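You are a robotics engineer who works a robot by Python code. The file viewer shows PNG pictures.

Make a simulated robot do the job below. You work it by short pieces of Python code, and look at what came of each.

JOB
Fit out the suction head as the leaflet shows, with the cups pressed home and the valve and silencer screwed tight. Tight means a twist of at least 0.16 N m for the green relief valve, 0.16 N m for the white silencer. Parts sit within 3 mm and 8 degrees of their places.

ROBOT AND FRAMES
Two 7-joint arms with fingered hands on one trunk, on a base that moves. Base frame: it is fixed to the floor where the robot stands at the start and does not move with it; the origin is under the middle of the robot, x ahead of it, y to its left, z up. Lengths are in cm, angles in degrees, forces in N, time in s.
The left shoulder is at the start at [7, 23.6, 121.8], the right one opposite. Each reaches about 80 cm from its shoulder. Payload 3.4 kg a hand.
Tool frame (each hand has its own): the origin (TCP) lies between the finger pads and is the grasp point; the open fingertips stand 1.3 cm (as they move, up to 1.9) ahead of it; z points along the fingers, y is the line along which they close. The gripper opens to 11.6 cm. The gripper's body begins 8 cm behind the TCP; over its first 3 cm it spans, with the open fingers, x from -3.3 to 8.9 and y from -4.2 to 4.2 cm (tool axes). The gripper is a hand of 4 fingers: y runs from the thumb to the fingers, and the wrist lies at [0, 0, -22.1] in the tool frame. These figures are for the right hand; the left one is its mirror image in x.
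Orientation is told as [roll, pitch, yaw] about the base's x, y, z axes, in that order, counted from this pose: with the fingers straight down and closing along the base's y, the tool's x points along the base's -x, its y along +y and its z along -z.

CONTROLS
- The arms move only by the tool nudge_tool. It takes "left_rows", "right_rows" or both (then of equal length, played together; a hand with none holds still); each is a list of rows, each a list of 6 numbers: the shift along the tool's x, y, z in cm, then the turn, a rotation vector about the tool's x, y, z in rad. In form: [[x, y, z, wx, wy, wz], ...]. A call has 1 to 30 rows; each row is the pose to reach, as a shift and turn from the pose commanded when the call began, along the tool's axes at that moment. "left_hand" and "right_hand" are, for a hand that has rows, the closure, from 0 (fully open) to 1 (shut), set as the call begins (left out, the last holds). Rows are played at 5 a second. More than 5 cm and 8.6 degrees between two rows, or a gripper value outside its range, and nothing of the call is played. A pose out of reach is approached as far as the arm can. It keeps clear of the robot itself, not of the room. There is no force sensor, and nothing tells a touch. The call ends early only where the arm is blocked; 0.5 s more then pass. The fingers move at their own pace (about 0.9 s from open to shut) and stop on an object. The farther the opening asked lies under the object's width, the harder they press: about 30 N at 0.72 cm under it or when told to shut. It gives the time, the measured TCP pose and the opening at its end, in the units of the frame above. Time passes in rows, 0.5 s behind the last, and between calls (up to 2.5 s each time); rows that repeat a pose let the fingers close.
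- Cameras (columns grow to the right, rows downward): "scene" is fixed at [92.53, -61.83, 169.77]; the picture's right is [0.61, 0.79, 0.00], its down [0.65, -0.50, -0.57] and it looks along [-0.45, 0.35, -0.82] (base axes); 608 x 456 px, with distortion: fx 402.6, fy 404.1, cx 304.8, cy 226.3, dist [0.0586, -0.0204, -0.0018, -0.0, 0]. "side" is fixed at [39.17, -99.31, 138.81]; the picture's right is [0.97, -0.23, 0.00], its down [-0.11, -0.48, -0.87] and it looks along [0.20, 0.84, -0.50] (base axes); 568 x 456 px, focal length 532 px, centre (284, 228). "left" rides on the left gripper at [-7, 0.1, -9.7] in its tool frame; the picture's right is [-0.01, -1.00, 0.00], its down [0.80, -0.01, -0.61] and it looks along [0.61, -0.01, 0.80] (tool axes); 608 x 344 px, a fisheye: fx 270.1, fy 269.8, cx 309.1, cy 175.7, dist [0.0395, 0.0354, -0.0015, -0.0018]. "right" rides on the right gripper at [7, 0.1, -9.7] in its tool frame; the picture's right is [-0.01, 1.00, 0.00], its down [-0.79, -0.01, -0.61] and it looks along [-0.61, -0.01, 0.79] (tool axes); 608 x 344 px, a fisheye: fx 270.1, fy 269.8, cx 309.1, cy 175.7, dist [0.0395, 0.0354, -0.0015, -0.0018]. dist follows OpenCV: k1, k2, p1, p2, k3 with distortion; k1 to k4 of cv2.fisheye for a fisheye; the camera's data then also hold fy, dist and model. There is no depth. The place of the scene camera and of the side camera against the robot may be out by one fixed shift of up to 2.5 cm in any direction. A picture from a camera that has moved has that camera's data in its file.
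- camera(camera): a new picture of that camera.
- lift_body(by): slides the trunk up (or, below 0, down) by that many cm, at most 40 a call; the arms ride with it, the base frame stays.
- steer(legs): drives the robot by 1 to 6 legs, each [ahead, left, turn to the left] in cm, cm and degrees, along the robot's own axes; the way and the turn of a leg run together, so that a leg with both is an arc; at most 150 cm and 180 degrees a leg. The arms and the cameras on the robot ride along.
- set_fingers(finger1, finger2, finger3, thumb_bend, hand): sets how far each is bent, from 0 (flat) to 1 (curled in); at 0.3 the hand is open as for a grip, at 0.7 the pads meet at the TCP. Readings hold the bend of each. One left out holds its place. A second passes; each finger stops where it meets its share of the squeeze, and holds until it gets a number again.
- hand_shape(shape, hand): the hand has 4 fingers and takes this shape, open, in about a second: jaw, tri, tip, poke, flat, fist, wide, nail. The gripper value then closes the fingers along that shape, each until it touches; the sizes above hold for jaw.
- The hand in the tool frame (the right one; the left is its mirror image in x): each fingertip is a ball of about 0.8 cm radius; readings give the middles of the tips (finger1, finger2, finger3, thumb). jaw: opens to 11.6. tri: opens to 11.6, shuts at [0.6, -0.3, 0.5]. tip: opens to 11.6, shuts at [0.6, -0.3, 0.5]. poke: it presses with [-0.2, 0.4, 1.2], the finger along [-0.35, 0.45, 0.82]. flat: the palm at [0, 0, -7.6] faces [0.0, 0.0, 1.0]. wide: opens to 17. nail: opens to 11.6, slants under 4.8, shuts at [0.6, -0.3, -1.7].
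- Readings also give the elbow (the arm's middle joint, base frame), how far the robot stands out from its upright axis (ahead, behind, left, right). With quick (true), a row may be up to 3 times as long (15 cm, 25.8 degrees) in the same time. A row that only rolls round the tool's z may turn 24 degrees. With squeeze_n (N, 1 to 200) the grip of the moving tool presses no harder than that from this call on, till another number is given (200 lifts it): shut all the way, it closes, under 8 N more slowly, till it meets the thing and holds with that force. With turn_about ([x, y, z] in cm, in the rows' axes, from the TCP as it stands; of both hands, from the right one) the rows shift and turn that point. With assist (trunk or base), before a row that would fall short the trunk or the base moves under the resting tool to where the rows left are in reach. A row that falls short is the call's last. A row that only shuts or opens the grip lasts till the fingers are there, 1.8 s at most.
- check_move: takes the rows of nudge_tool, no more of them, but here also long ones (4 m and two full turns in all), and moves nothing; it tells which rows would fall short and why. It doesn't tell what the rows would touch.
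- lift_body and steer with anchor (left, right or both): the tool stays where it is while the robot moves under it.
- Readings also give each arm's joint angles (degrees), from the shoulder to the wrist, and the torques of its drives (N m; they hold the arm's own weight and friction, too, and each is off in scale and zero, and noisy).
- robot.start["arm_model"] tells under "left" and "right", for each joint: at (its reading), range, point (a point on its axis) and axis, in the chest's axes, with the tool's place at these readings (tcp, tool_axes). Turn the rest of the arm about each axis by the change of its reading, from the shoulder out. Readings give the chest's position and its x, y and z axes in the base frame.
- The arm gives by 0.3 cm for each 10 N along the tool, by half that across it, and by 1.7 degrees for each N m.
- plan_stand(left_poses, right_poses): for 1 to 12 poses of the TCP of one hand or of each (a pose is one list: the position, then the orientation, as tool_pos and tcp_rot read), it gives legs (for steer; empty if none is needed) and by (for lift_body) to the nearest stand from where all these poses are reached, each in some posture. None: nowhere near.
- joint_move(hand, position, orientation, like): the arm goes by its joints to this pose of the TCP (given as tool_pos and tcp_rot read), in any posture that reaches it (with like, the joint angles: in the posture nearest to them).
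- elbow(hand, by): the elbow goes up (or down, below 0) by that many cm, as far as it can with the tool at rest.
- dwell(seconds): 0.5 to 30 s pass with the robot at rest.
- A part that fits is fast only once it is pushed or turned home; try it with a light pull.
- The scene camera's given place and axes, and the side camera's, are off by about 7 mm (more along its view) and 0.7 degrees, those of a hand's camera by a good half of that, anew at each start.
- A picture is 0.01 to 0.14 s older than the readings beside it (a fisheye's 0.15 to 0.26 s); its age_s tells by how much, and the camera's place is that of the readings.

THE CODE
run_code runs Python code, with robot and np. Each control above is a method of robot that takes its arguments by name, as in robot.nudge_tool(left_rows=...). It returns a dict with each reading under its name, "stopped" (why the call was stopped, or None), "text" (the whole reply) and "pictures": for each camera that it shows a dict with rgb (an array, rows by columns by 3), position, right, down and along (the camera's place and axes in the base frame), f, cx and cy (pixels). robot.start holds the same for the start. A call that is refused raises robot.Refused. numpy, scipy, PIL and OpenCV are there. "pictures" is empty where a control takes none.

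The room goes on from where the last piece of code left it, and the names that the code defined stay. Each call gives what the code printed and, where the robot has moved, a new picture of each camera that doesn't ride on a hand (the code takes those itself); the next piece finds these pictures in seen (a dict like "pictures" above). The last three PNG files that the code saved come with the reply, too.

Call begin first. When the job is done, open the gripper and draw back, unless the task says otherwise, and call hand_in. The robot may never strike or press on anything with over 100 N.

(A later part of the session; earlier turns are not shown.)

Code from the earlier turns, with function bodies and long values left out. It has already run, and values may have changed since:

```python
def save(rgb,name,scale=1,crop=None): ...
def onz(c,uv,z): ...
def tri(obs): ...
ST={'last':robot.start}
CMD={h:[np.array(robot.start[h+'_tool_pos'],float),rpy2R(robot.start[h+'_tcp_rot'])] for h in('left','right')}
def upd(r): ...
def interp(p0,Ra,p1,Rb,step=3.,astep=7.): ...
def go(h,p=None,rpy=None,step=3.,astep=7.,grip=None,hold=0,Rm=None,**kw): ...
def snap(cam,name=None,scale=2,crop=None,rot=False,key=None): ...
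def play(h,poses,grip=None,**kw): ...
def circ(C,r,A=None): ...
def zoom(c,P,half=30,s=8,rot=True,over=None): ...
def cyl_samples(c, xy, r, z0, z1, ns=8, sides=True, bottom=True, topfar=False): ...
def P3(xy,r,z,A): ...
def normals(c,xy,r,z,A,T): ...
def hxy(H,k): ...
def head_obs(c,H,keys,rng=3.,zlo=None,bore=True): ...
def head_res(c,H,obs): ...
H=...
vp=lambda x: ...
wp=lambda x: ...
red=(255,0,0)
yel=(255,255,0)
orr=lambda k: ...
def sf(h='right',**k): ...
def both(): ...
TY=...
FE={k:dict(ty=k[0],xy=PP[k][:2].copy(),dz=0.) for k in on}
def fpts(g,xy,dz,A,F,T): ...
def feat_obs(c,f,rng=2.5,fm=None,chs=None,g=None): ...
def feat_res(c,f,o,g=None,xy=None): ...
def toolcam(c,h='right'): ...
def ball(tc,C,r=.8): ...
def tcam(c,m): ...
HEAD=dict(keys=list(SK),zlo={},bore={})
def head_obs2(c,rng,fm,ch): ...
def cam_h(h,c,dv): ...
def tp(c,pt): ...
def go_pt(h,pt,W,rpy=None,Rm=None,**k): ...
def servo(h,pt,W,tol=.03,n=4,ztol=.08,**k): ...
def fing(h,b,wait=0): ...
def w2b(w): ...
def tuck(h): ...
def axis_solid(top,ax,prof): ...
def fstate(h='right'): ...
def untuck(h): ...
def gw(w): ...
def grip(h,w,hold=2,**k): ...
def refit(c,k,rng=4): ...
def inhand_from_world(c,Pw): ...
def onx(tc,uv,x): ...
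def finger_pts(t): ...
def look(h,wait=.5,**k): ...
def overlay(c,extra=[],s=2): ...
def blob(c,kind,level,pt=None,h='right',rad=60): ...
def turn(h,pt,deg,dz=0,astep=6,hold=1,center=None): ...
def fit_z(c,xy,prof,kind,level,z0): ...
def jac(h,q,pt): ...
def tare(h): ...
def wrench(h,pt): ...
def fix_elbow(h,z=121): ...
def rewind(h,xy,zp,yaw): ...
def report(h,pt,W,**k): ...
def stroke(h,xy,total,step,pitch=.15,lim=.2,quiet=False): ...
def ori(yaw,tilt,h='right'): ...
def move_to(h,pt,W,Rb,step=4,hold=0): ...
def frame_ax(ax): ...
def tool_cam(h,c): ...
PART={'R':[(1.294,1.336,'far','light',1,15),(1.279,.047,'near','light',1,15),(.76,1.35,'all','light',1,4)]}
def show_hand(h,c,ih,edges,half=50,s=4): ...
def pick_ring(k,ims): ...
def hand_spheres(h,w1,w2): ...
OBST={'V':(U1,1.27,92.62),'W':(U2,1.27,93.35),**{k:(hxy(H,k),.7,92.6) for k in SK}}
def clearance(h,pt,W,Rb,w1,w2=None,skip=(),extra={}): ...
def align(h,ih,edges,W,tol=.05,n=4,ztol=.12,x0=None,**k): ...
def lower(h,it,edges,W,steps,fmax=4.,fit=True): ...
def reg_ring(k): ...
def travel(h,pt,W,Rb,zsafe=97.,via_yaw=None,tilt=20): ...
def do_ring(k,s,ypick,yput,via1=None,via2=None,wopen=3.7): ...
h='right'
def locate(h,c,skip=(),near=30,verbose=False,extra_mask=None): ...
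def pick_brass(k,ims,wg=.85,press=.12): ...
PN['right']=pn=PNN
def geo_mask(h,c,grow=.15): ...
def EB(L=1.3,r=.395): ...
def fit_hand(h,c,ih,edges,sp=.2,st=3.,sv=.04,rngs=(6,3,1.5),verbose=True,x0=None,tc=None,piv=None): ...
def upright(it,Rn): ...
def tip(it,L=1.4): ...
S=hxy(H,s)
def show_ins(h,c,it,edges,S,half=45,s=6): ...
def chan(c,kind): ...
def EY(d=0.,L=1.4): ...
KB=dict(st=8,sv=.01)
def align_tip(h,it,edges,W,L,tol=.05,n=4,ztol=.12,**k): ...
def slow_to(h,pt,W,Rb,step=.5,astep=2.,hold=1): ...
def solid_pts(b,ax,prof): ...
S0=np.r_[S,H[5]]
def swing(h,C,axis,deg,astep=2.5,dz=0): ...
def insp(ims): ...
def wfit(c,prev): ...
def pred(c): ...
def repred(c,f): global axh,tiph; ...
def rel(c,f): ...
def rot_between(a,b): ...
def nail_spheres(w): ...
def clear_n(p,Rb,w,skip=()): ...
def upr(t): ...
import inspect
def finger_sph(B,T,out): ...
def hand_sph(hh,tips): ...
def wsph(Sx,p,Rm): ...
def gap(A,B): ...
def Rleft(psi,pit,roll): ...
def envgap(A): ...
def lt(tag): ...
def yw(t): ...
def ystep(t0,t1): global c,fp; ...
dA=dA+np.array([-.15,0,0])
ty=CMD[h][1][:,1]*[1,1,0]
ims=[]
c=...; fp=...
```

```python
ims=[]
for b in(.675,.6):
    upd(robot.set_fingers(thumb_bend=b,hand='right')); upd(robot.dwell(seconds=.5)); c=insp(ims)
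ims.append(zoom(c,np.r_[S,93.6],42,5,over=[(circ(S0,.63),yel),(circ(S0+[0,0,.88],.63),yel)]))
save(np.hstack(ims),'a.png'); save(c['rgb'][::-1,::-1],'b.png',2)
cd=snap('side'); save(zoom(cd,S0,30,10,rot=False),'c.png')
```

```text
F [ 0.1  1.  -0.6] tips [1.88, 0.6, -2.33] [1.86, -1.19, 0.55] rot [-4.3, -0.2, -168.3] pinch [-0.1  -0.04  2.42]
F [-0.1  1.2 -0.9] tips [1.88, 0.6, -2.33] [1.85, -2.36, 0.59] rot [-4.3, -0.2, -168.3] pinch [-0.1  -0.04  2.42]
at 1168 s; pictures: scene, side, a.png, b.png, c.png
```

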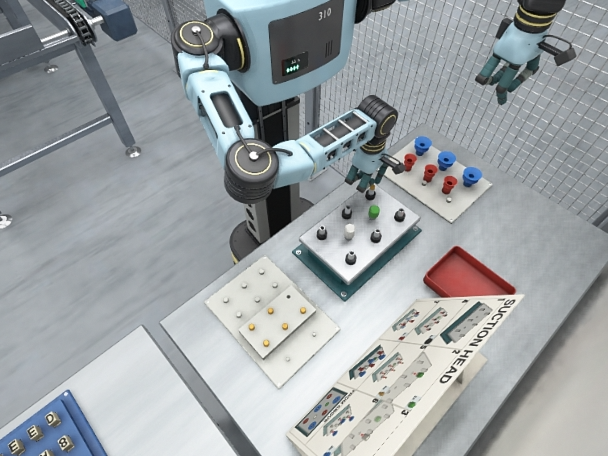

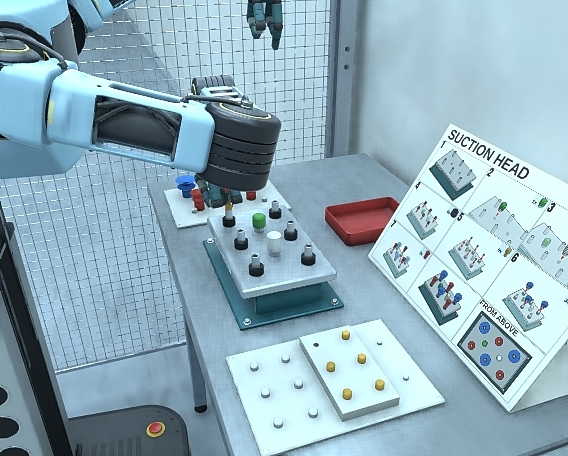

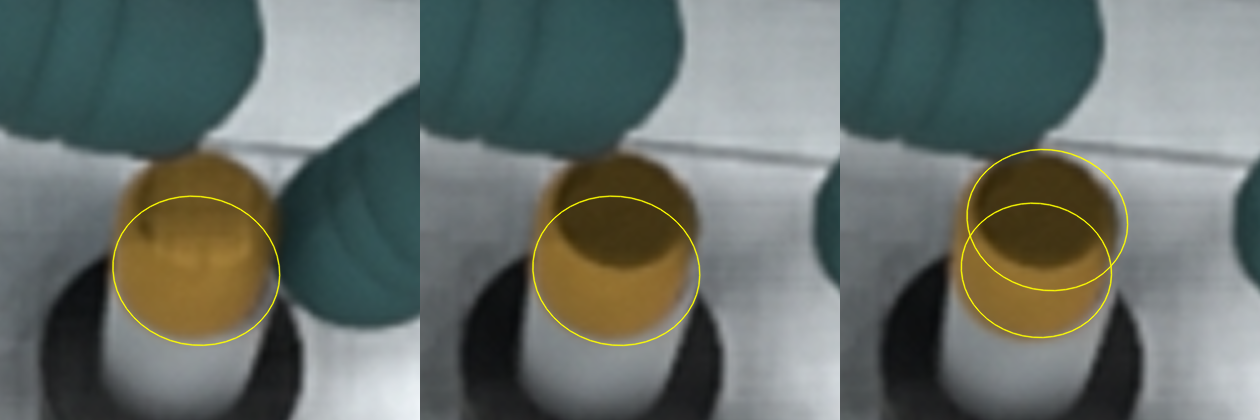

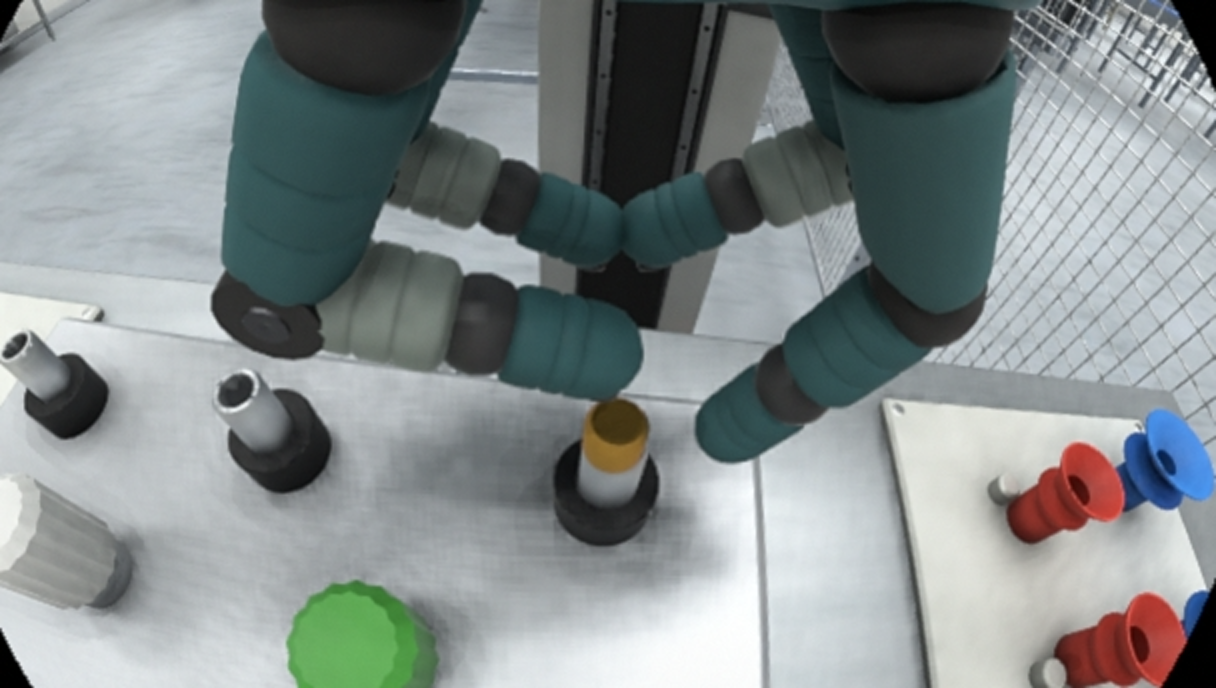

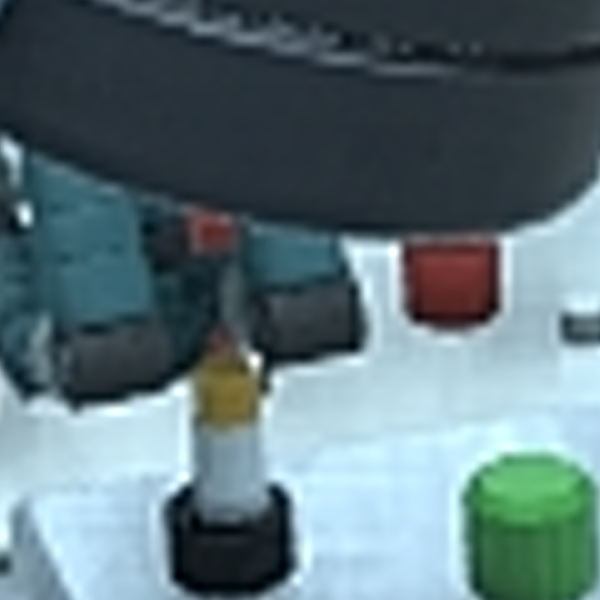

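```python
go(h,CMD[h][0]+[0,0,6],step=1.5,hold=1)
upd(robot.hand_shape(shape='nail',hand='right'))
NP_=[]
for w in(3.4,2.8,2.3,1.9,1.55,1.2,.8):
    grip(h,w,hold=5,squeeze_n=20); r=ST['last']; T=np.array(r['right_fingertips']); NP_.append((w,T)); print(w,r['right_width'],T[0],T[3],'half gap %.2f z %.2f'%((T[0,1]-T[3,1])/2-.8,(T[0,2]+T[3,2])/2))
c=snap(h); save(c['rgb'][::-1,::-1],'b.png',4,crop=(230,90,400,230))
print(HEAD,TY['B'] if 'B' in TY else TY.keys(),FE['B2'],OBST)
```

```text
3.4 3.36 [ 1.99  2.47 -1.74] [ 1.95 -2.55 -1.69] half gap 1.71 z -1.71
2.8 2.74 [ 1.97  2.2  -1.65] [ 1.89 -2.22 -1.78] half gap 1.41 z -1.71
2.3 2.26 [ 1.97  1.88 -1.69] [ 1.99 -1.91 -1.79] half gap 1.09 z -1.74
1.9 1.9 [ 1.91  1.79 -1.78] [ 1.91 -1.77 -1.73] half gap 0.98 z -1.75
1.55 1.48 [ 1.84  1.55 -1.6 ] [ 1.9  -1.49 -1.63] half gap 0.72 z -1.61
1.2 1.26 [ 1.86  1.37 -1.71] [ 1.93 -1.38 -1.81] half gap 0.57 z -1.76
0.8 0.8 [ 1.92  1.2  -1.8 ] [ 1.79 -1.15 -1.69] half gap 0.37 z -1.75
{'keys': ['S1', 'S2', 'S3', 'S4', 'S5', 'S6'], 'zlo': {'S3': 90.6, 'S2': 90.6, 'S1': 90.6, 'S6': 90.6, 'S5': 90.6, 'S4': 90.6}, 'bore': {}} {'ch': 'bch', 'pol': 1, 'mc': 15, 'g': array([ 0.63,  0.64, 85.51,  0.63, 84.65])} {'ty': 'B', 'xy': array([ 60.42, -45.08]), 'dz': 0.0} {'V': (array([ 56.67, -10.76]), 1.27, 92.62), 'W': (array([ 57.66, -19.72]), 1.27, 93.35), 'S1': (array([51.39, -6.82]), 0.7, 92.6), 'S2': (array([ 52.39, -15.77]), 0.7, 92.6), 'S3': (array([ 53.38, -24.73]), 0.7, 92.6), 'S4': (array([60.94, -5.75]), 0.7, 92.6), 'S5': (array([ 61.94, -14.71]), 0.7, 92.6), 'S6': (array([ 62.94, -23.66]), 0.7, 92.6)}
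at 1182 s; pictures: scene, side, b.png
```

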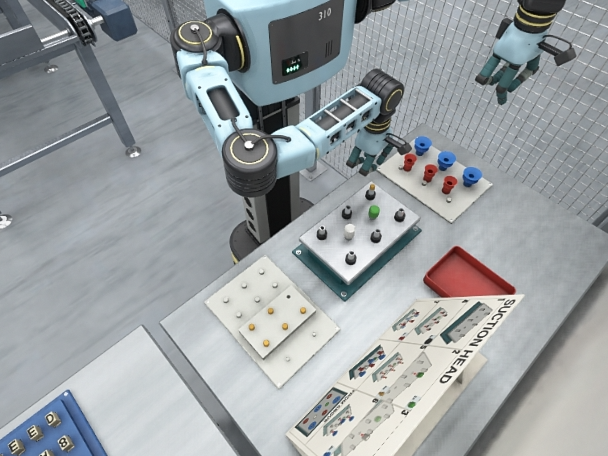

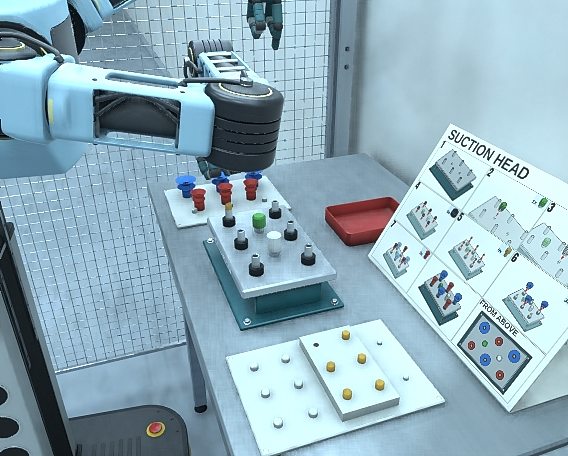

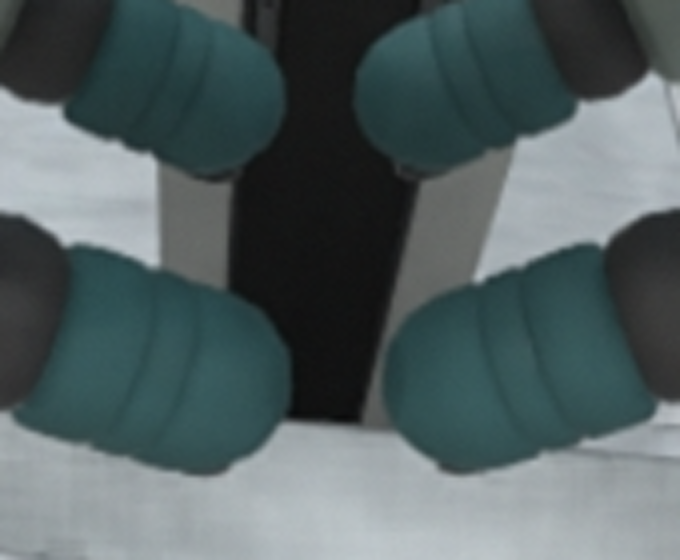

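```python
HEAD['bore']['S1']=False; OBST['S1']=(hxy(H,'S1'),.7,93.6)
def over_brass(k,yaw,via=None):
    Rb=ori(yaw,4); grip(h,2.1,hold=1,squeeze_n=20)
    travel(h,pn,np.r_[FE[k]['xy'],88.5],Rb,zsafe=98,via_yaw=via,tilt=4)
    c=look(h); refit(c,k); W=np.r_[FE[k]['xy'],86.8]; go(h,CMD[h][0]+W-tp(c,pn),step=1,hold=1)
    c=look(h); refit(c,k,2); W=np.r_[FE[k]['xy'],86.8]; c=servo(h,pn,W,tol=.04); tare(h)
    go(h,CMD[h][0]-[0,0,1.05],step=.35,hold=0); c=report(h,pn,W)
    e=W-tp(c,pn); e[2]=0
    if np.linalg.norm(e)>.06: go(h,CMD[h][0]+e,hold=0); c=report(h,pn,W)
    for i in range(6):
        go(h,CMD[h][0]-[0,0,.12],hold=0); c=report(h,pn,W)
        if wrench(h,pn)[0][2]<-3 or tp(c,pn)[2]<85.3: break
    print(ST['last']['right_fingertips']); return c
c=over_brass('B2',186)
save(zoom(c,np.r_[FE['B2']['xy'],85.4],60,5),'a.png'); save(c['rgb'][::-1,::-1],'b.png',2)
```

```text
refit B2 [60.433, -45.079] moved [0.016, 0.003] med 0.12
  refit B2 [60.435, -45.074] moved [0.002, 0.005] med 0.13
  servo err [-0.121, 0.056, -0.045] med 0.13 4
  servo err [0.022, -0.033, 0.088] med 0.19 4
  servo err [-0.026, 0.039, -0.036] med 0.22 4
  servo err [0.039, -0.048, 0.044] med 0.17 4
  servo err [-0.04, 0.042, 0.002] med 0.17 4
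  cmdz 85.71 z 85.82 dxy [-0.0, 0.01] F [0.0, -0.1, 0.4] Mz 0.018 w 2.08
  cmdz 85.59 z 85.75 dxy [0.02, 0.02] F [0.1, 0.0, 0.2] Mz 0.010 w 2.08
  cmdz 85.47 z 85.57 dxy [-0.03, -0.04] F [0.1, -0.0, 0.3] Mz 0.020 w 2.08
  cmdz 85.35 z 85.48 dxy [-0.0, -0.01] F [0.4, 0.1, -1.4] Mz 0.001 w 2.08
  cmdz 85.23 z 85.42 dxy [0.02, 0.0] F [0.7, 1.1, -3.3] Mz 0.009 w 2.12
[[1.9, 1.79, -1.82], [-1.87, 1.85, -1.67], [-1.92, -1.85, -1.82], [1.91, -1.81, -1.72]]
at 1201 s; pictures: scene, side, a.png, b.png
```

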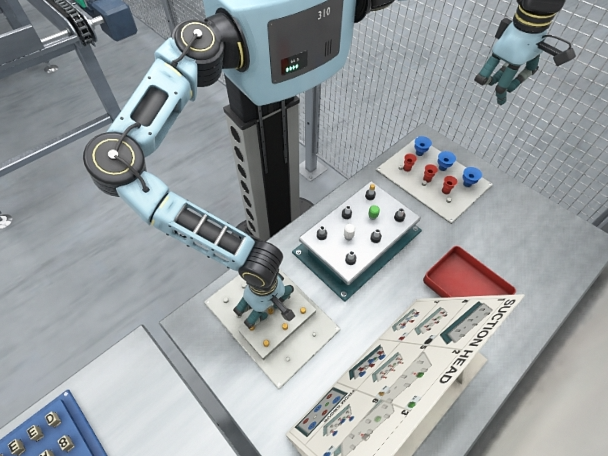

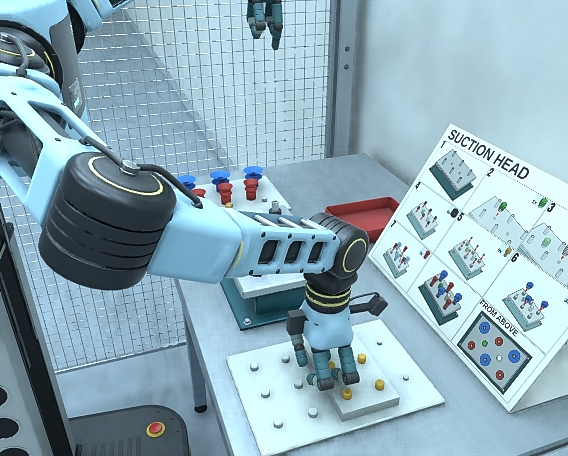

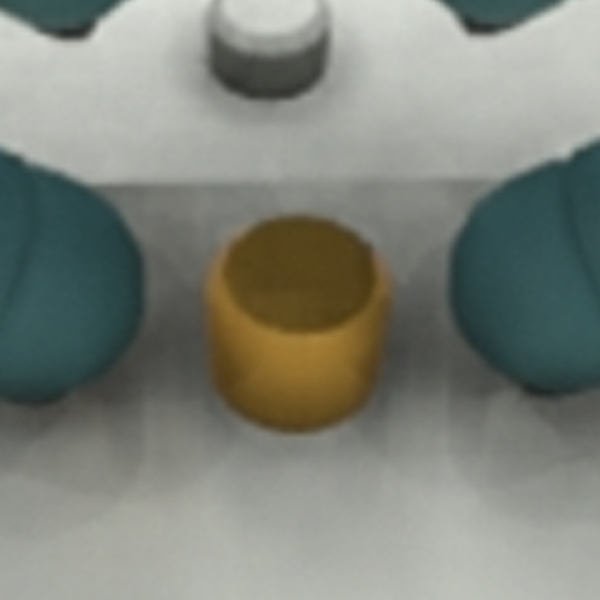

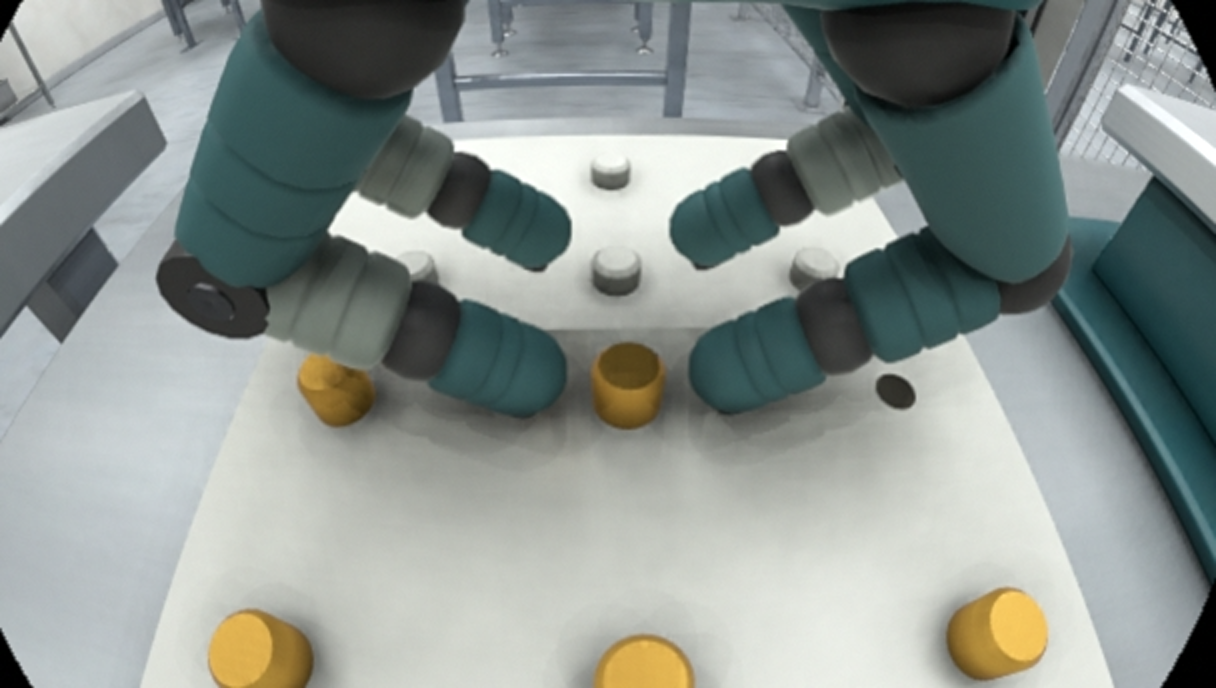

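```python
EB=PART['B']; print(EB,KB)
def close_brass(k,sq=5):
    go(h,grip=1.,hold=5,squeeze_n=sq); c=look(h,wait=0); r=ST['last']; print('w',r['right_width'],r['right_fingertips'][0],r['right_fingertips'][3],'pinch z %.2f'%tp(c,pn)[2],'F',wrench(h,pn)[0].round(1))
    ih=inhand_from_world(c,np.r_[FE[k]['xy'],84.65]); it=fit_hand(h,c,ih,EB[:2],st=3,sv=.1); return c,it
def hfit(it,E=None,tag=''):
    c=snap(h); r=ST['last']; it=fit_hand(h,c,it['ih'],E or EB,x0=it['x'],st=8,sv=.03); T=np.array(r['right_fingertips'])
    print('   ',tag,'t',r['t'],'w',r['right_width'],T[0],T[3],'ball over head bottom %.2f'%(((T[0]+T[3])/2+[-.02,.07,-.1]-it['b'])@it['ax'])); return c,it
def hz(c,it,E=None):
    tc=tool_cam(h,c); A=frame_ax(it['ax']); return zoom(tc,pn+[0,0,1.],40,5,over=[(circ(it['b']+it['ax']*z,e[0],A),red) for e in (E or EB) for z in np.atleast_1d(e[1])[:1]])
ims=[]
c,it=close_brass('B2'); ims.append(hz(c,it))
go(h,CMD[h][0]+[0,0,1.1],step=.6,hold=1); c,it=hfit(it); ims.append(hz(c,it))
upd(robot.dwell(seconds=2)); c,it=hfit(it); ims.append(hz(c,it))
save(np.hstack(ims),'a.png')
```

```text
[(0.64, 0.858, 'far', 'yclip', -1, 12), (0.626, 0.004, 'nearside', 'yclip', -1, 12), (0.395, (-1.25, -0.62), 'side', 'yclip', -1, 12), (0.385, -1.3399999999999999, 'near', 'yclip', -1, 12)] {'st': 8, 'sv': 0.01}
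w 0.69 [1.91, 1.23, -1.87] [1.83, -1.37, -1.79] pinch z 85.32 F [-0.6 -0.1 -1.6]
  inhand (fwd,y,up) [-0.12, 0.02, 0.17] tilt [-1.3, 0.4] med 0.12 [11, 13]
  inhand (fwd,y,up) [-0.22, 0.02, 0.21] tilt [-0.4, -4.7] med 0.23 [10, 11, 6, 15]
     t 1203.1 w 0.68 [ 1.91  1.23 -1.87] [ 1.83 -1.37 -1.79] ball over head bottom 0.52
  inhand (fwd,y,up) [-0.19, 0.01, 0.2] tilt [0.3, -3.4] med 0.23 [10, 11, 8, 15]
     t 1205.1 w 0.68 [ 1.91  1.23 -1.87] [ 1.83 -1.37 -1.79] ball over head bottom 0.55
at 1205 s; pictures: scene, side, a.png
```

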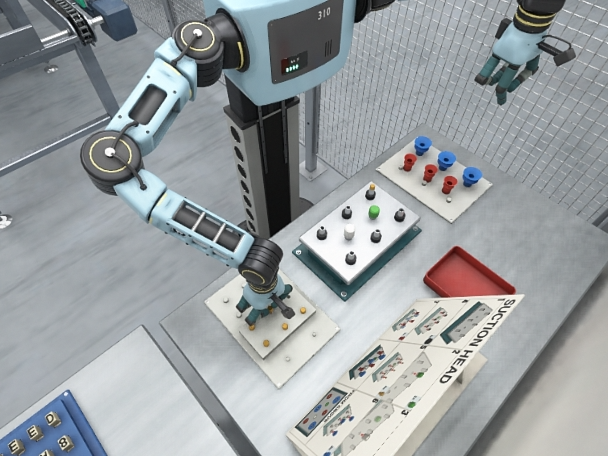

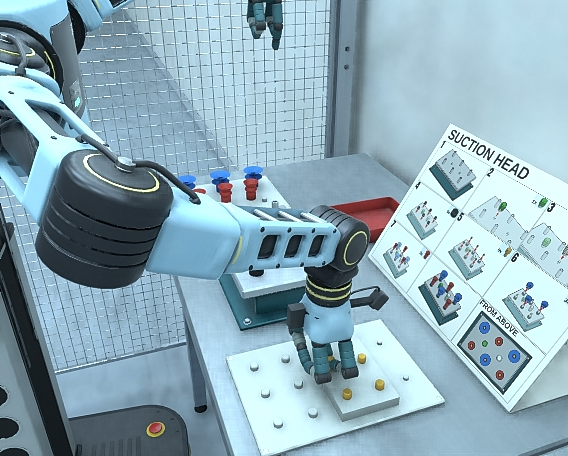

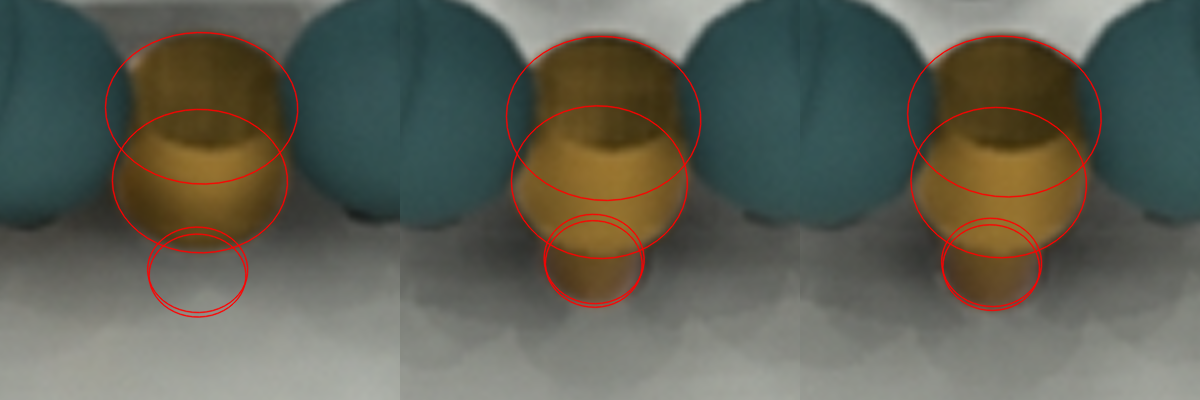

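```python
def carry_brass(it,k,yaw,tilt=4):
    go(h,CMD[h][0]+[0,0,1.6],step=.8,hold=1); upd(robot.dwell(seconds=.5))
    c=snap(h); it=fit_hand(h,c,it['ih'],EB,**KB); ims.append(hz(c,it))
    Sx=hxy(H,k); Rb=ori(yaw,tilt); P=CMD[h][0]+CMD[h][1]@pn; t_=tip(it); ps=[]
    A=(P-CMD[h][1]@pn,CMD[h][1]); B=(np.r_[P[:2],98]-CMD[h][1]@pn,CMD[h][1]); C=(np.r_[Sx,95.7]-Rb@t_,Rb); D_=(np.r_[Sx,93.3]-Rb@t_,Rb)
    ps=interp(*A,*B,2.5,5)+interp(*B,*C,3,5)+interp(*C,*D_,1.2,5); play(h,ps+[ps[-1]])
    c,it=align_tip(h,it,EB,np.r_[Sx,92.98],1.4,tol=.05,n=4,**KB); ims.append(show_ins(h,c,it,EB,Sx,40,5)); return c,it
ims=[]
try:
    c,it=carry_brass(it,'S2',186)
finally:
    save(np.hstack(ims),'a.png')
```

```text
inhand (fwd,y,up) [-0.01, -0.01, 0.01] tilt [0.9, -0.6] med 0.26 [11, 11, 8, 15]
  inhand (fwd,y,up) [-0.06, 0.02, -0.0] tilt [-1.5, -1.9] med 0.13 [10, 11, 8, 15]
  align err [-0.084, -0.073, -0.326] axis [0.048, -0.018] med 0.14 5
  inhand (fwd,y,up) [-0.07, 0.03, -0.0] tilt [-1.5, -2.5] med 0.13 [10, 11, 8, 15]
  align err [0.005, -0.004, -0.065] axis [0.058, -0.018] med 0.15 5
at 1213 s; pictures: scene, side, a.png
```

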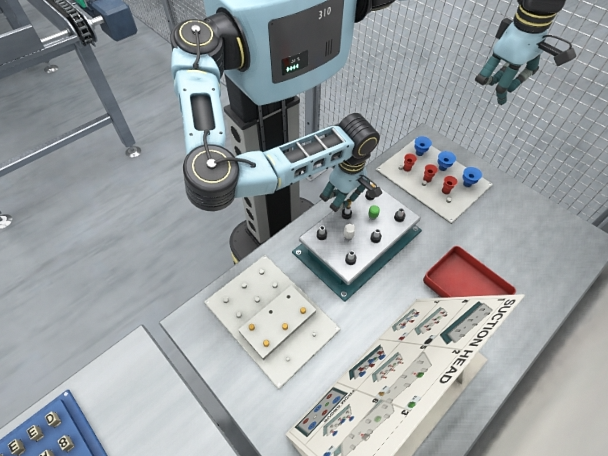

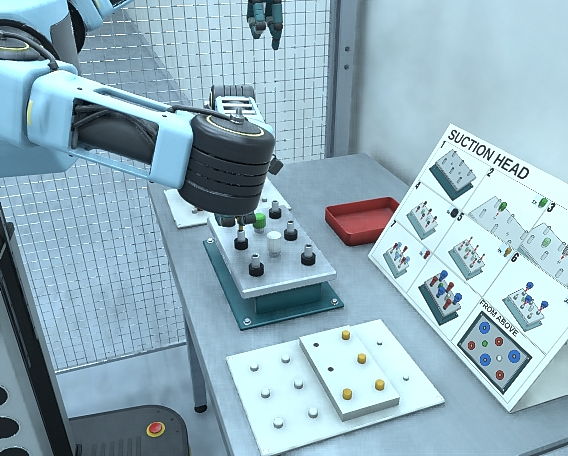

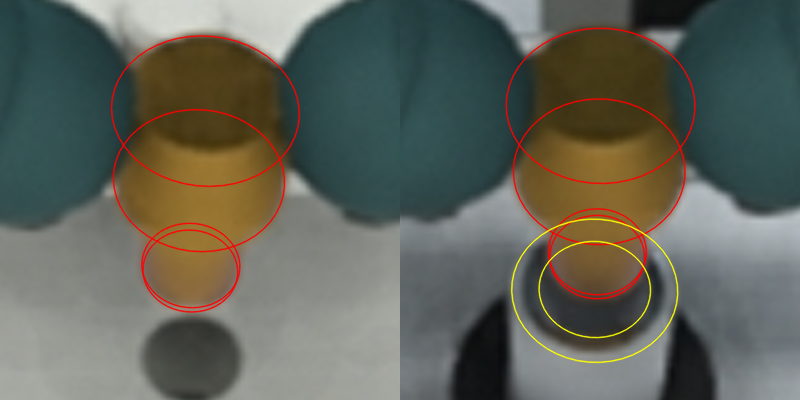

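```python
def insert_brass(it,k):
    Sx=hxy(H,k); tare(h); t_=tip(it); ok=True
    for dz in(.35,.35,.45):
        go(h,CMD[h][0]-[0,0,dz],step=.2,hold=0); c=look(h,wait=0,skip=(k,)); f=fit_hand(h,c,it['ih'],EB[:2],x0=it['x'],verbose=False,**KB); F=wrench(h,t_)[0]
        print('   tip',(tp(c,t_)-np.r_[Sx,92.58]).round(2),'F',F.round(1),'head moved',(f['b']-it['b']).round(2),'w',ST['last']['right_width'])
        if F[2]<-1.5 or np.linalg.norm(f['b']-it['b'])>.17: ok=False; break
    ims.append(show_ins(h,c,it,EB,Sx,40,5))
    if not ok: raise RuntimeError('bump')
    grip(h,2.2,hold=5,squeeze_n=20); HEAD['bore'][k]=False; OBST[k]=(Sx,.7,93.6)
    go(h,CMD[h][0]+[0,0,2.5],step=1,hold=0); c=look(h); S3_=np.r_[Sx,92.58]
    ims.append(zoom(c,S3_+[0,0,.5],40,5,over=[(circ(S3_,.63),yel),(circ(S3_+[0,0,.88],.63),yel)])); return c
ims=[]
try: c=insert_brass(it,'S2'); FE.pop('B2')
finally: save(np.hstack(ims),'a.png')
```

```text
tip [-0.01  0.01  0.24] F [ 0.3  0.2 -0.7] head moved [ 0.01  0.01 -0.  ] w 0.56
   tip [-0.   -0.   -0.08] F [ 0.2  0.3 -0.6] head moved [-0.  0. -0.] w 0.56
   tip [-0.01  0.05 -0.67] F [ 0.1  0.4 -0.6] head moved [ 0.04  0.01 -0.  ] w 0.56
at 1219 s; pictures: scene, side, a.png
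```

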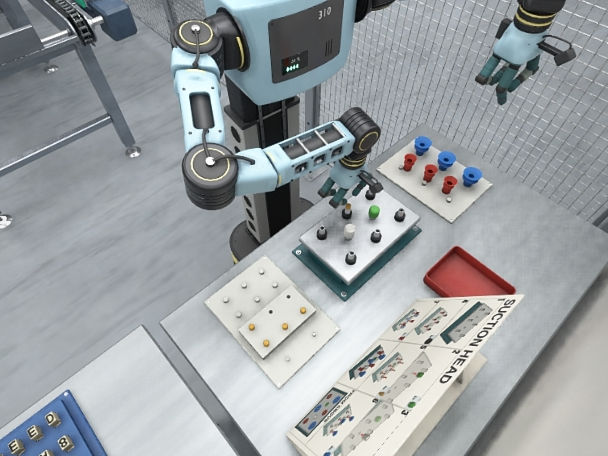

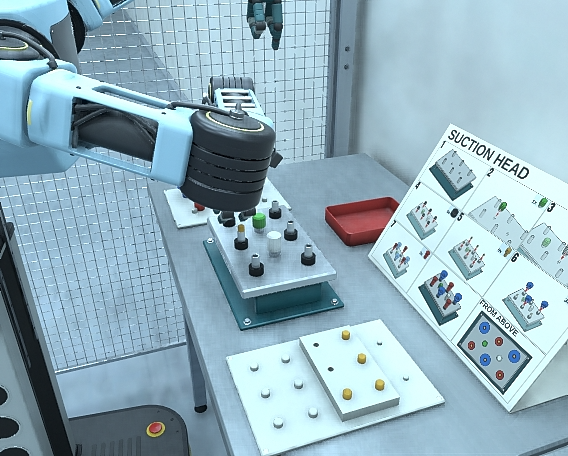

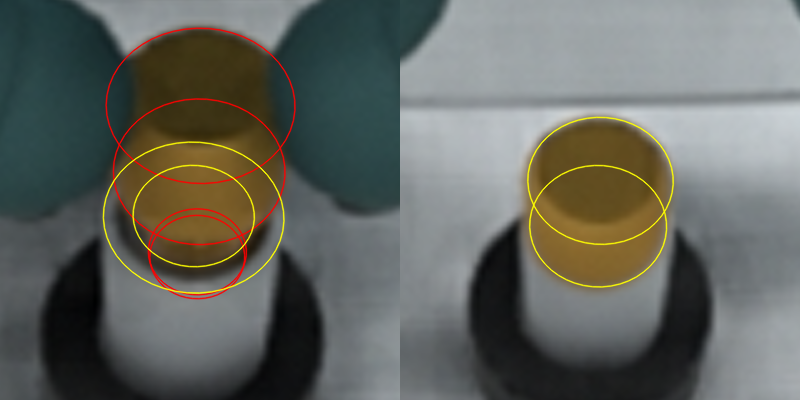

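```python
def close_brass(k,sq=5):
    z0=tp(ST['cam'],pn)[2]; go(h,grip=1.,hold=5,squeeze_n=sq); c=look(h,wait=0,skip=(k,)); r=ST['last']; print('w',r['right_width'],r['right_fingertips'][0],r['right_fingertips'][3],'pinch z %.2f'%tp(c,pn)[2],'F',wrench(h,pn)[0].round(1))
    ih=inhand_from_world(c,np.r_[FE[k]['xy'],84.65]); it=fit_hand(h,c,ih,EB[:2],st=3,sv=.01); assert .45<r['right_width']<1.3; return c,it
ims=[]
try:
    c=over_brass('B3',186); c,it=close_brass('B3'); ims.append(hz(c,it))
    go(h,CMD[h][0]+[0,0,1.1],step=.6,hold=0); FE.pop('B3')
    c,it=carry_brass(it,'S3',186); print(ST['last']['right_width'])
finally: save(np.hstack(ims),'a.png')
```

```text
refit B3 [61.025, -50.534] moved [0.003, 0.0] med 0.01
  refit B3 [61.028, -50.536] moved [0.003, -0.002] med 0.14
  servo err [0.038, -0.006, 0.049] med 0.20 3
  cmdz 85.60 z 85.69 dxy [-0.05, -0.01] F [-0.1, -0.0, 0.5] Mz -0.000 w 2.09
  cmdz 85.48 z 85.62 dxy [-0.02, -0.01] F [0.0, -0.0, 0.2] Mz -0.011 w 2.09
  cmdz 85.36 z 85.53 dxy [-0.0, 0.0] F [0.3, -0.1, -1.2] Mz 0.018 w 2.09
  cmdz 85.24 z 85.46 dxy [-0.03, 0.08] F [-0.3, 0.3, -3.6] Mz -0.023 w 2.12
[[1.92, 1.84, -1.7], [-1.97, 1.91, -1.72], [-1.9, -1.86, -1.63], [1.84, -1.89, -1.82]]
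w 0.57 [1.87, 1.31, -1.83] [1.81, -1.17, -1.79] pinch z 85.38 F [ 0.  -0.1 -1.9]
  inhand (fwd,y,up) [-0.0, 0.02, 0.01] tilt [-1.1, 3.4] med 0.60 [11, 14]
  inhand (fwd,y,up) [-0.09, -0.0, 0.01] tilt [-2.1, -0.6] med 0.28 [10, 14, 8, 15]
  inhand (fwd,y,up) [-0.21, -0.03, -0.0] tilt [1.7, -3.2] med 0.12 [9, 14, 8, 15]
  align err [-0.207, -0.013, -0.406] axis [0.055, 0.035] med 0.13 4
  inhand (fwd,y,up) [-0.22, -0.03, 0.0] tilt [1.7, -3.5] med 0.12 [9, 14, 8, 15]
  align err [0.004, 0.054, -0.017] axis [0.06, 0.036] med 0.14 4
  inhand (fwd,y,up) [-0.21, -0.03, 0.0] tilt [1.7, -3.3] med 0.13 [9, 14, 8, 15]
  align err [0.002, 0.052, -0.018] axis [0.056, 0.036] med 0.12 4
  inhand (fwd,y,up) [-0.23, -0.03, 0.0] tilt [1.7, -3.7] med 0.12 [10, 14, 8, 15]
  align err [-0.014, -0.021, 0.025] axis [0.063, 0.038] med 0.13 4
0.52
at 1243 s; pictures: scene, side, a.png
```

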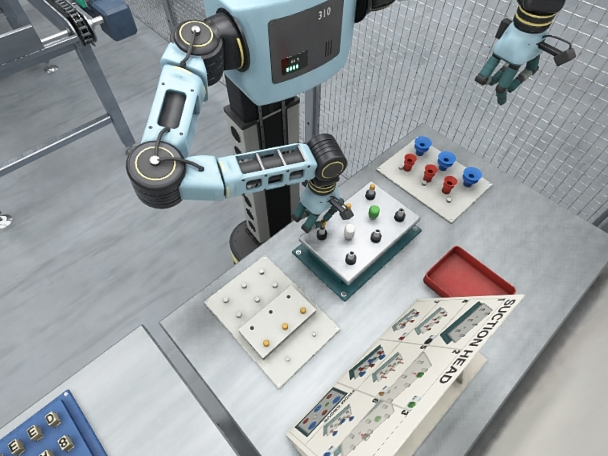

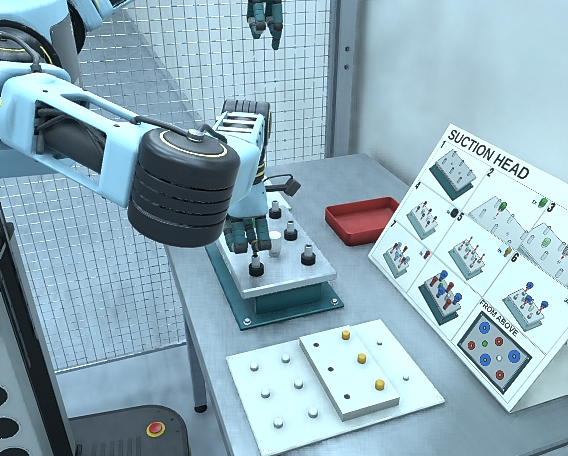

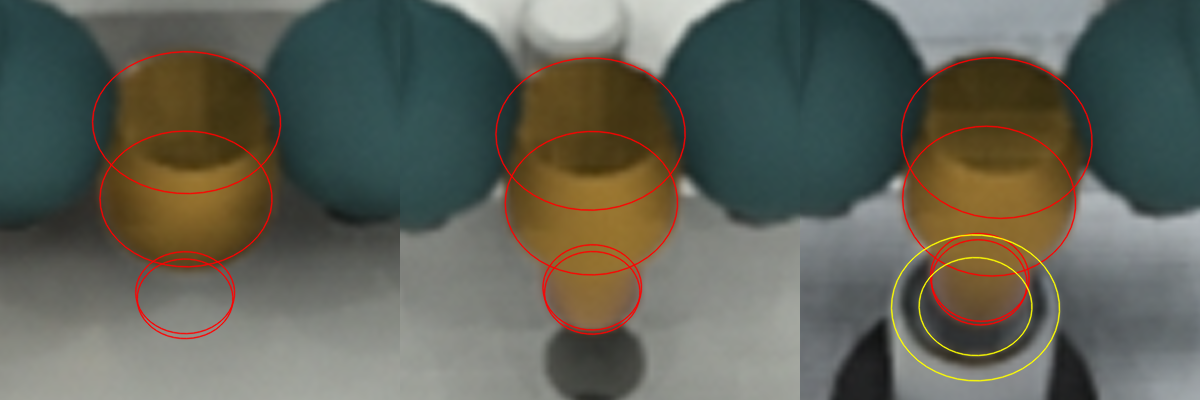

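```python
for sv in(.01,.1,.5):
    f=fit_hand(h,c,it['ih'],EB,x0=it['x'],st=8,sv=sv,sp=.5); print(sv,(tp(c,tip(f))-np.r_[hxy(H,'S3'),92.58]).round(2))
print(ST['last']['right_fingertips'],it['ih']['b'],it['b'])
```

```text
inhand (fwd,y,up) [-0.23, -0.03, 0.0] tilt [1.8, -3.7] med 0.12 [10, 14, 8, 15]
0.01 [0.01 0.02 0.38]
  inhand (fwd,y,up) [-0.23, -0.03, 0.01] tilt [1.7, -3.7] med 0.11 [10, 14, 8, 15]
0.1 [0.02 0.02 0.38]
  inhand (fwd,y,up) [-0.23, -0.03, 0.01] tilt [1.7, -3.8] med 0.11 [10, 14, 7, 15]
0.5 [0.02 0.02 0.38]
[[1.9, 1.35, -1.63], [-1.89, 0.73, -1.84], [-1.9, -0.65, -1.82], [1.82, -1.09, -1.85]] [ 1.99  0.18 -1.12] [ 2.16  0.17 -1.14]
at 1243 s; pictures: none, as the robot has not moved
```

```python
ims=[]
try:
    c,it=align_tip(h,it,EB,np.r_[hxy(H,'S3'),92.95],1.4,tol=.07,n=2,**KB)
    c=insert_brass(it,'S3')
finally: save(np.hstack(ims),'a.png')
```

```text
inhand (fwd,y,up) [-0.2, -0.09, 0.0] tilt [-0.4, -2.2] med 0.34 [9, 13, 2, 3]
  align err [-0.037, -0.168, -0.001] axis [0.04, -0.002] med 0.13 4
  inhand (fwd,y,up) [-0.13, -0.06, -0.0] tilt [-3.6, 10.1] med 0.01 [0, 0, 1, 2]
  align err [-0.348, -0.159, -0.075] axis [-0.166, -0.079] med 0.13 4
Traceback (most recent call last):
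  File "code103", line 5, in <module>
    finally: save(np.hstack(ims),'a.png')
                  ~~~~~~~~~^^^^^
ValueError: need at least one array to concatenate
at 1245 s; pictures: scene, side
```

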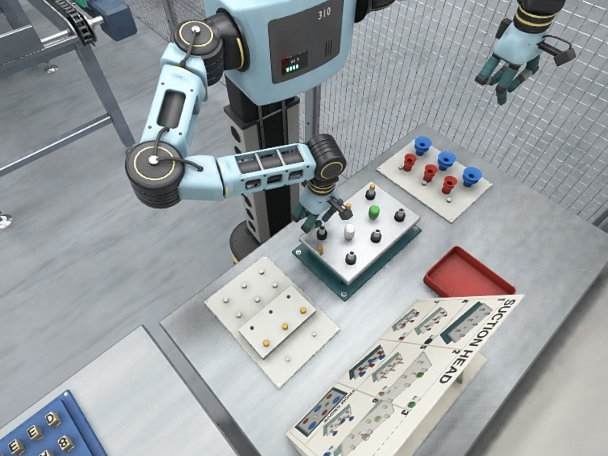

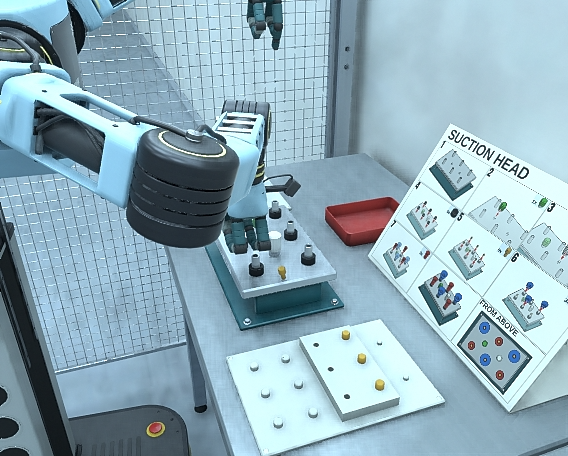

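```python
ims=[]
for i in range(2):
    c=look(h); r=ST['last']; print(r['t'],r['right_width'],r['right_fingertips'])
    cs=snap('scene'); cd=snap('side'); P=np.array([57,-27,89.6])
    ims.append(np.hstack([zoom(cs,P,25,8,rot=False),zoom(cd,P,25,8,rot=False)]))
save(np.vstack(ims),'a.png'); save(c['rgb'][::-1,::-1],'b.png',2)
```

```text
1246.7 0.01 [[1.96, 0.69, -1.77], [-1.89, 0.55, -1.63], [-1.86, -0.56, -1.72], [1.95, -0.44, -1.82]]
1247.2 0.01 [[1.96, 0.69, -1.77], [-1.89, 0.55, -1.63], [-1.86, -0.56, -1.72], [1.95, -0.44, -1.82]]
at 1247 s; pictures: scene, side, a.png, b.png
```

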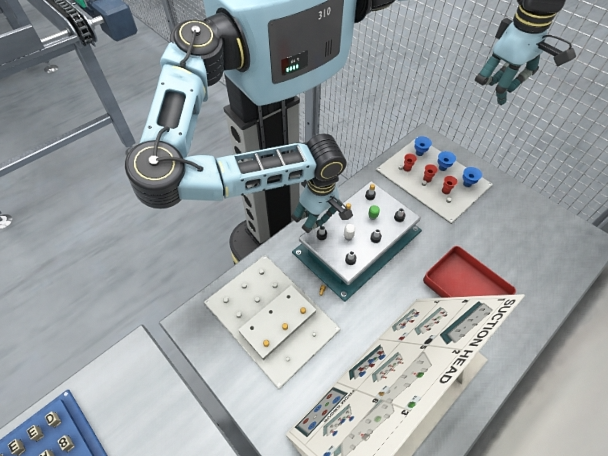

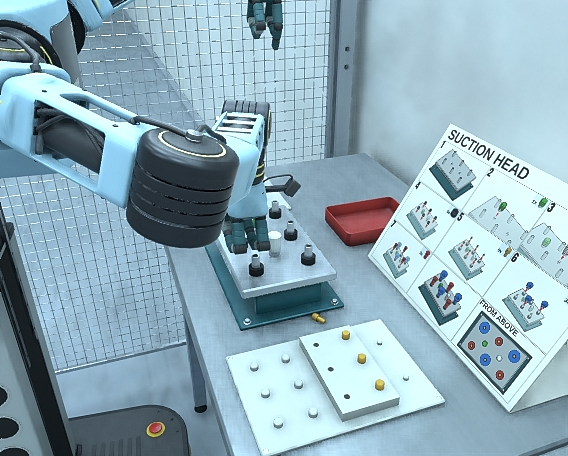

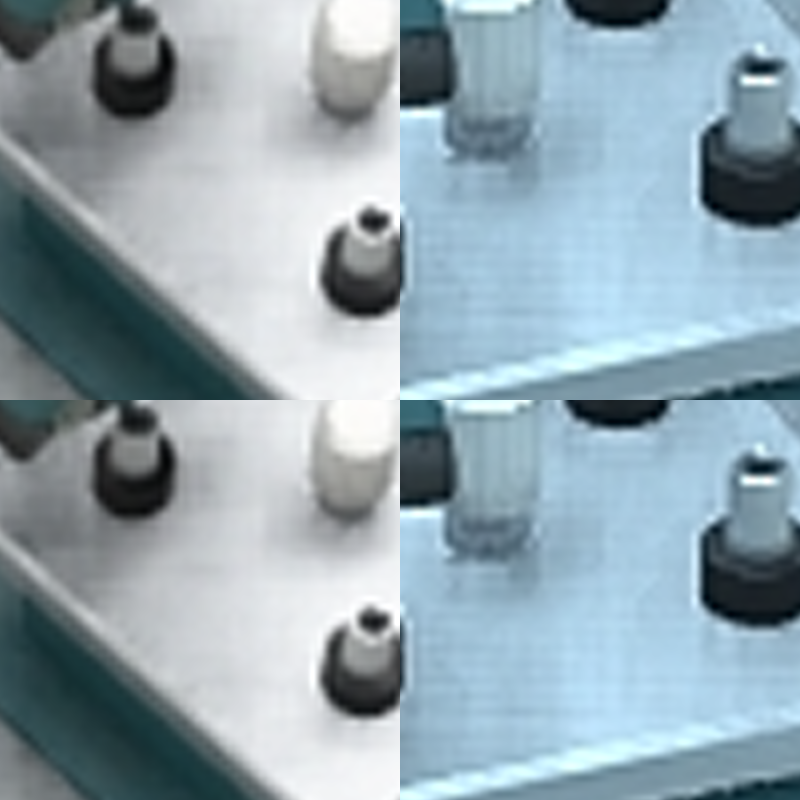

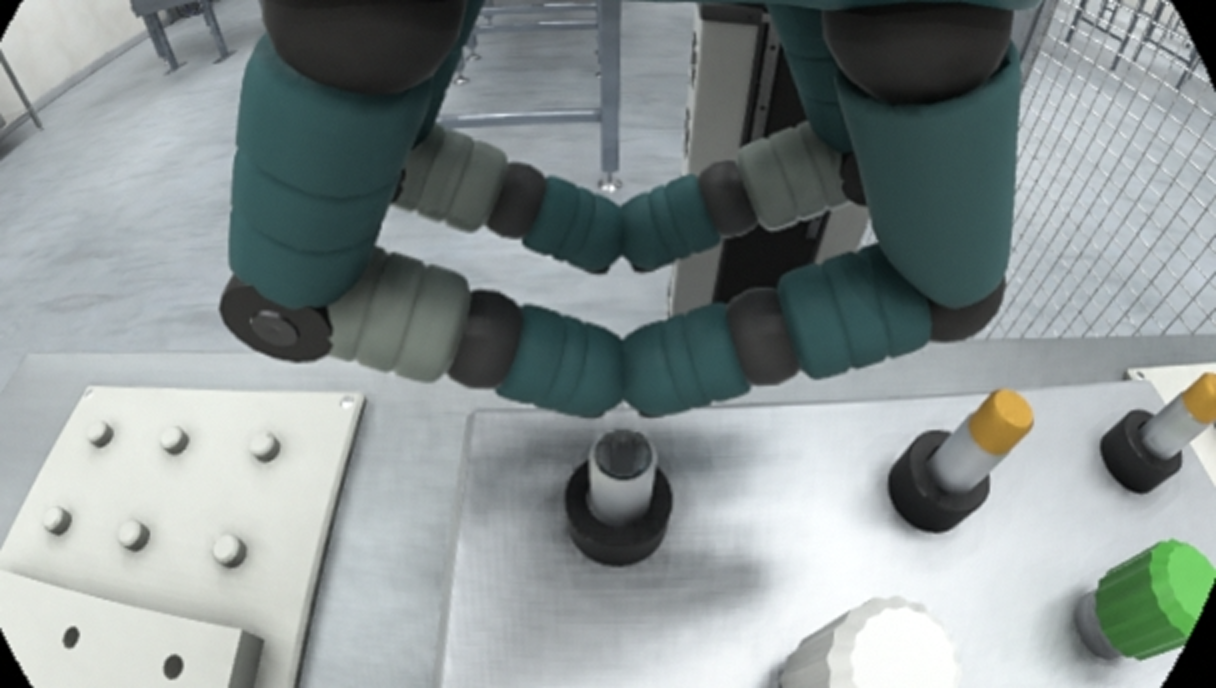

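```python
go(h,CMD[h][0]+[0,0,5],step=2,hold=0,grip=gw(2.4),squeeze_n=20)
cs=snap('scene'); cd=snap('side')
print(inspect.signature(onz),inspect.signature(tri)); P=onz(cd,[318,318],83.2); print(P,onz(cs,[322,290],83.2))
ims=[np.hstack([zoom(cs,P,25,8,rot=False),zoom(cd,P,25,8,rot=False)])]
move_to(h,pn,[60,-34,100],ori(186,4),step=3,hold=1); c=look(h)
cs=snap('scene'); cd=snap('side'); ims.append(np.hstack([zoom(cs,P,25,8,rot=False),zoom(cd,P,25,8,rot=False)]))
save(np.vstack(ims),'a.png'); save(c['rgb'][::-1,::-1],'b.png',2)
```

```text
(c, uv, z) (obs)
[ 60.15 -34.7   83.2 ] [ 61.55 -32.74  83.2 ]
at 1250 s; pictures: scene, side, a.png, b.png
```

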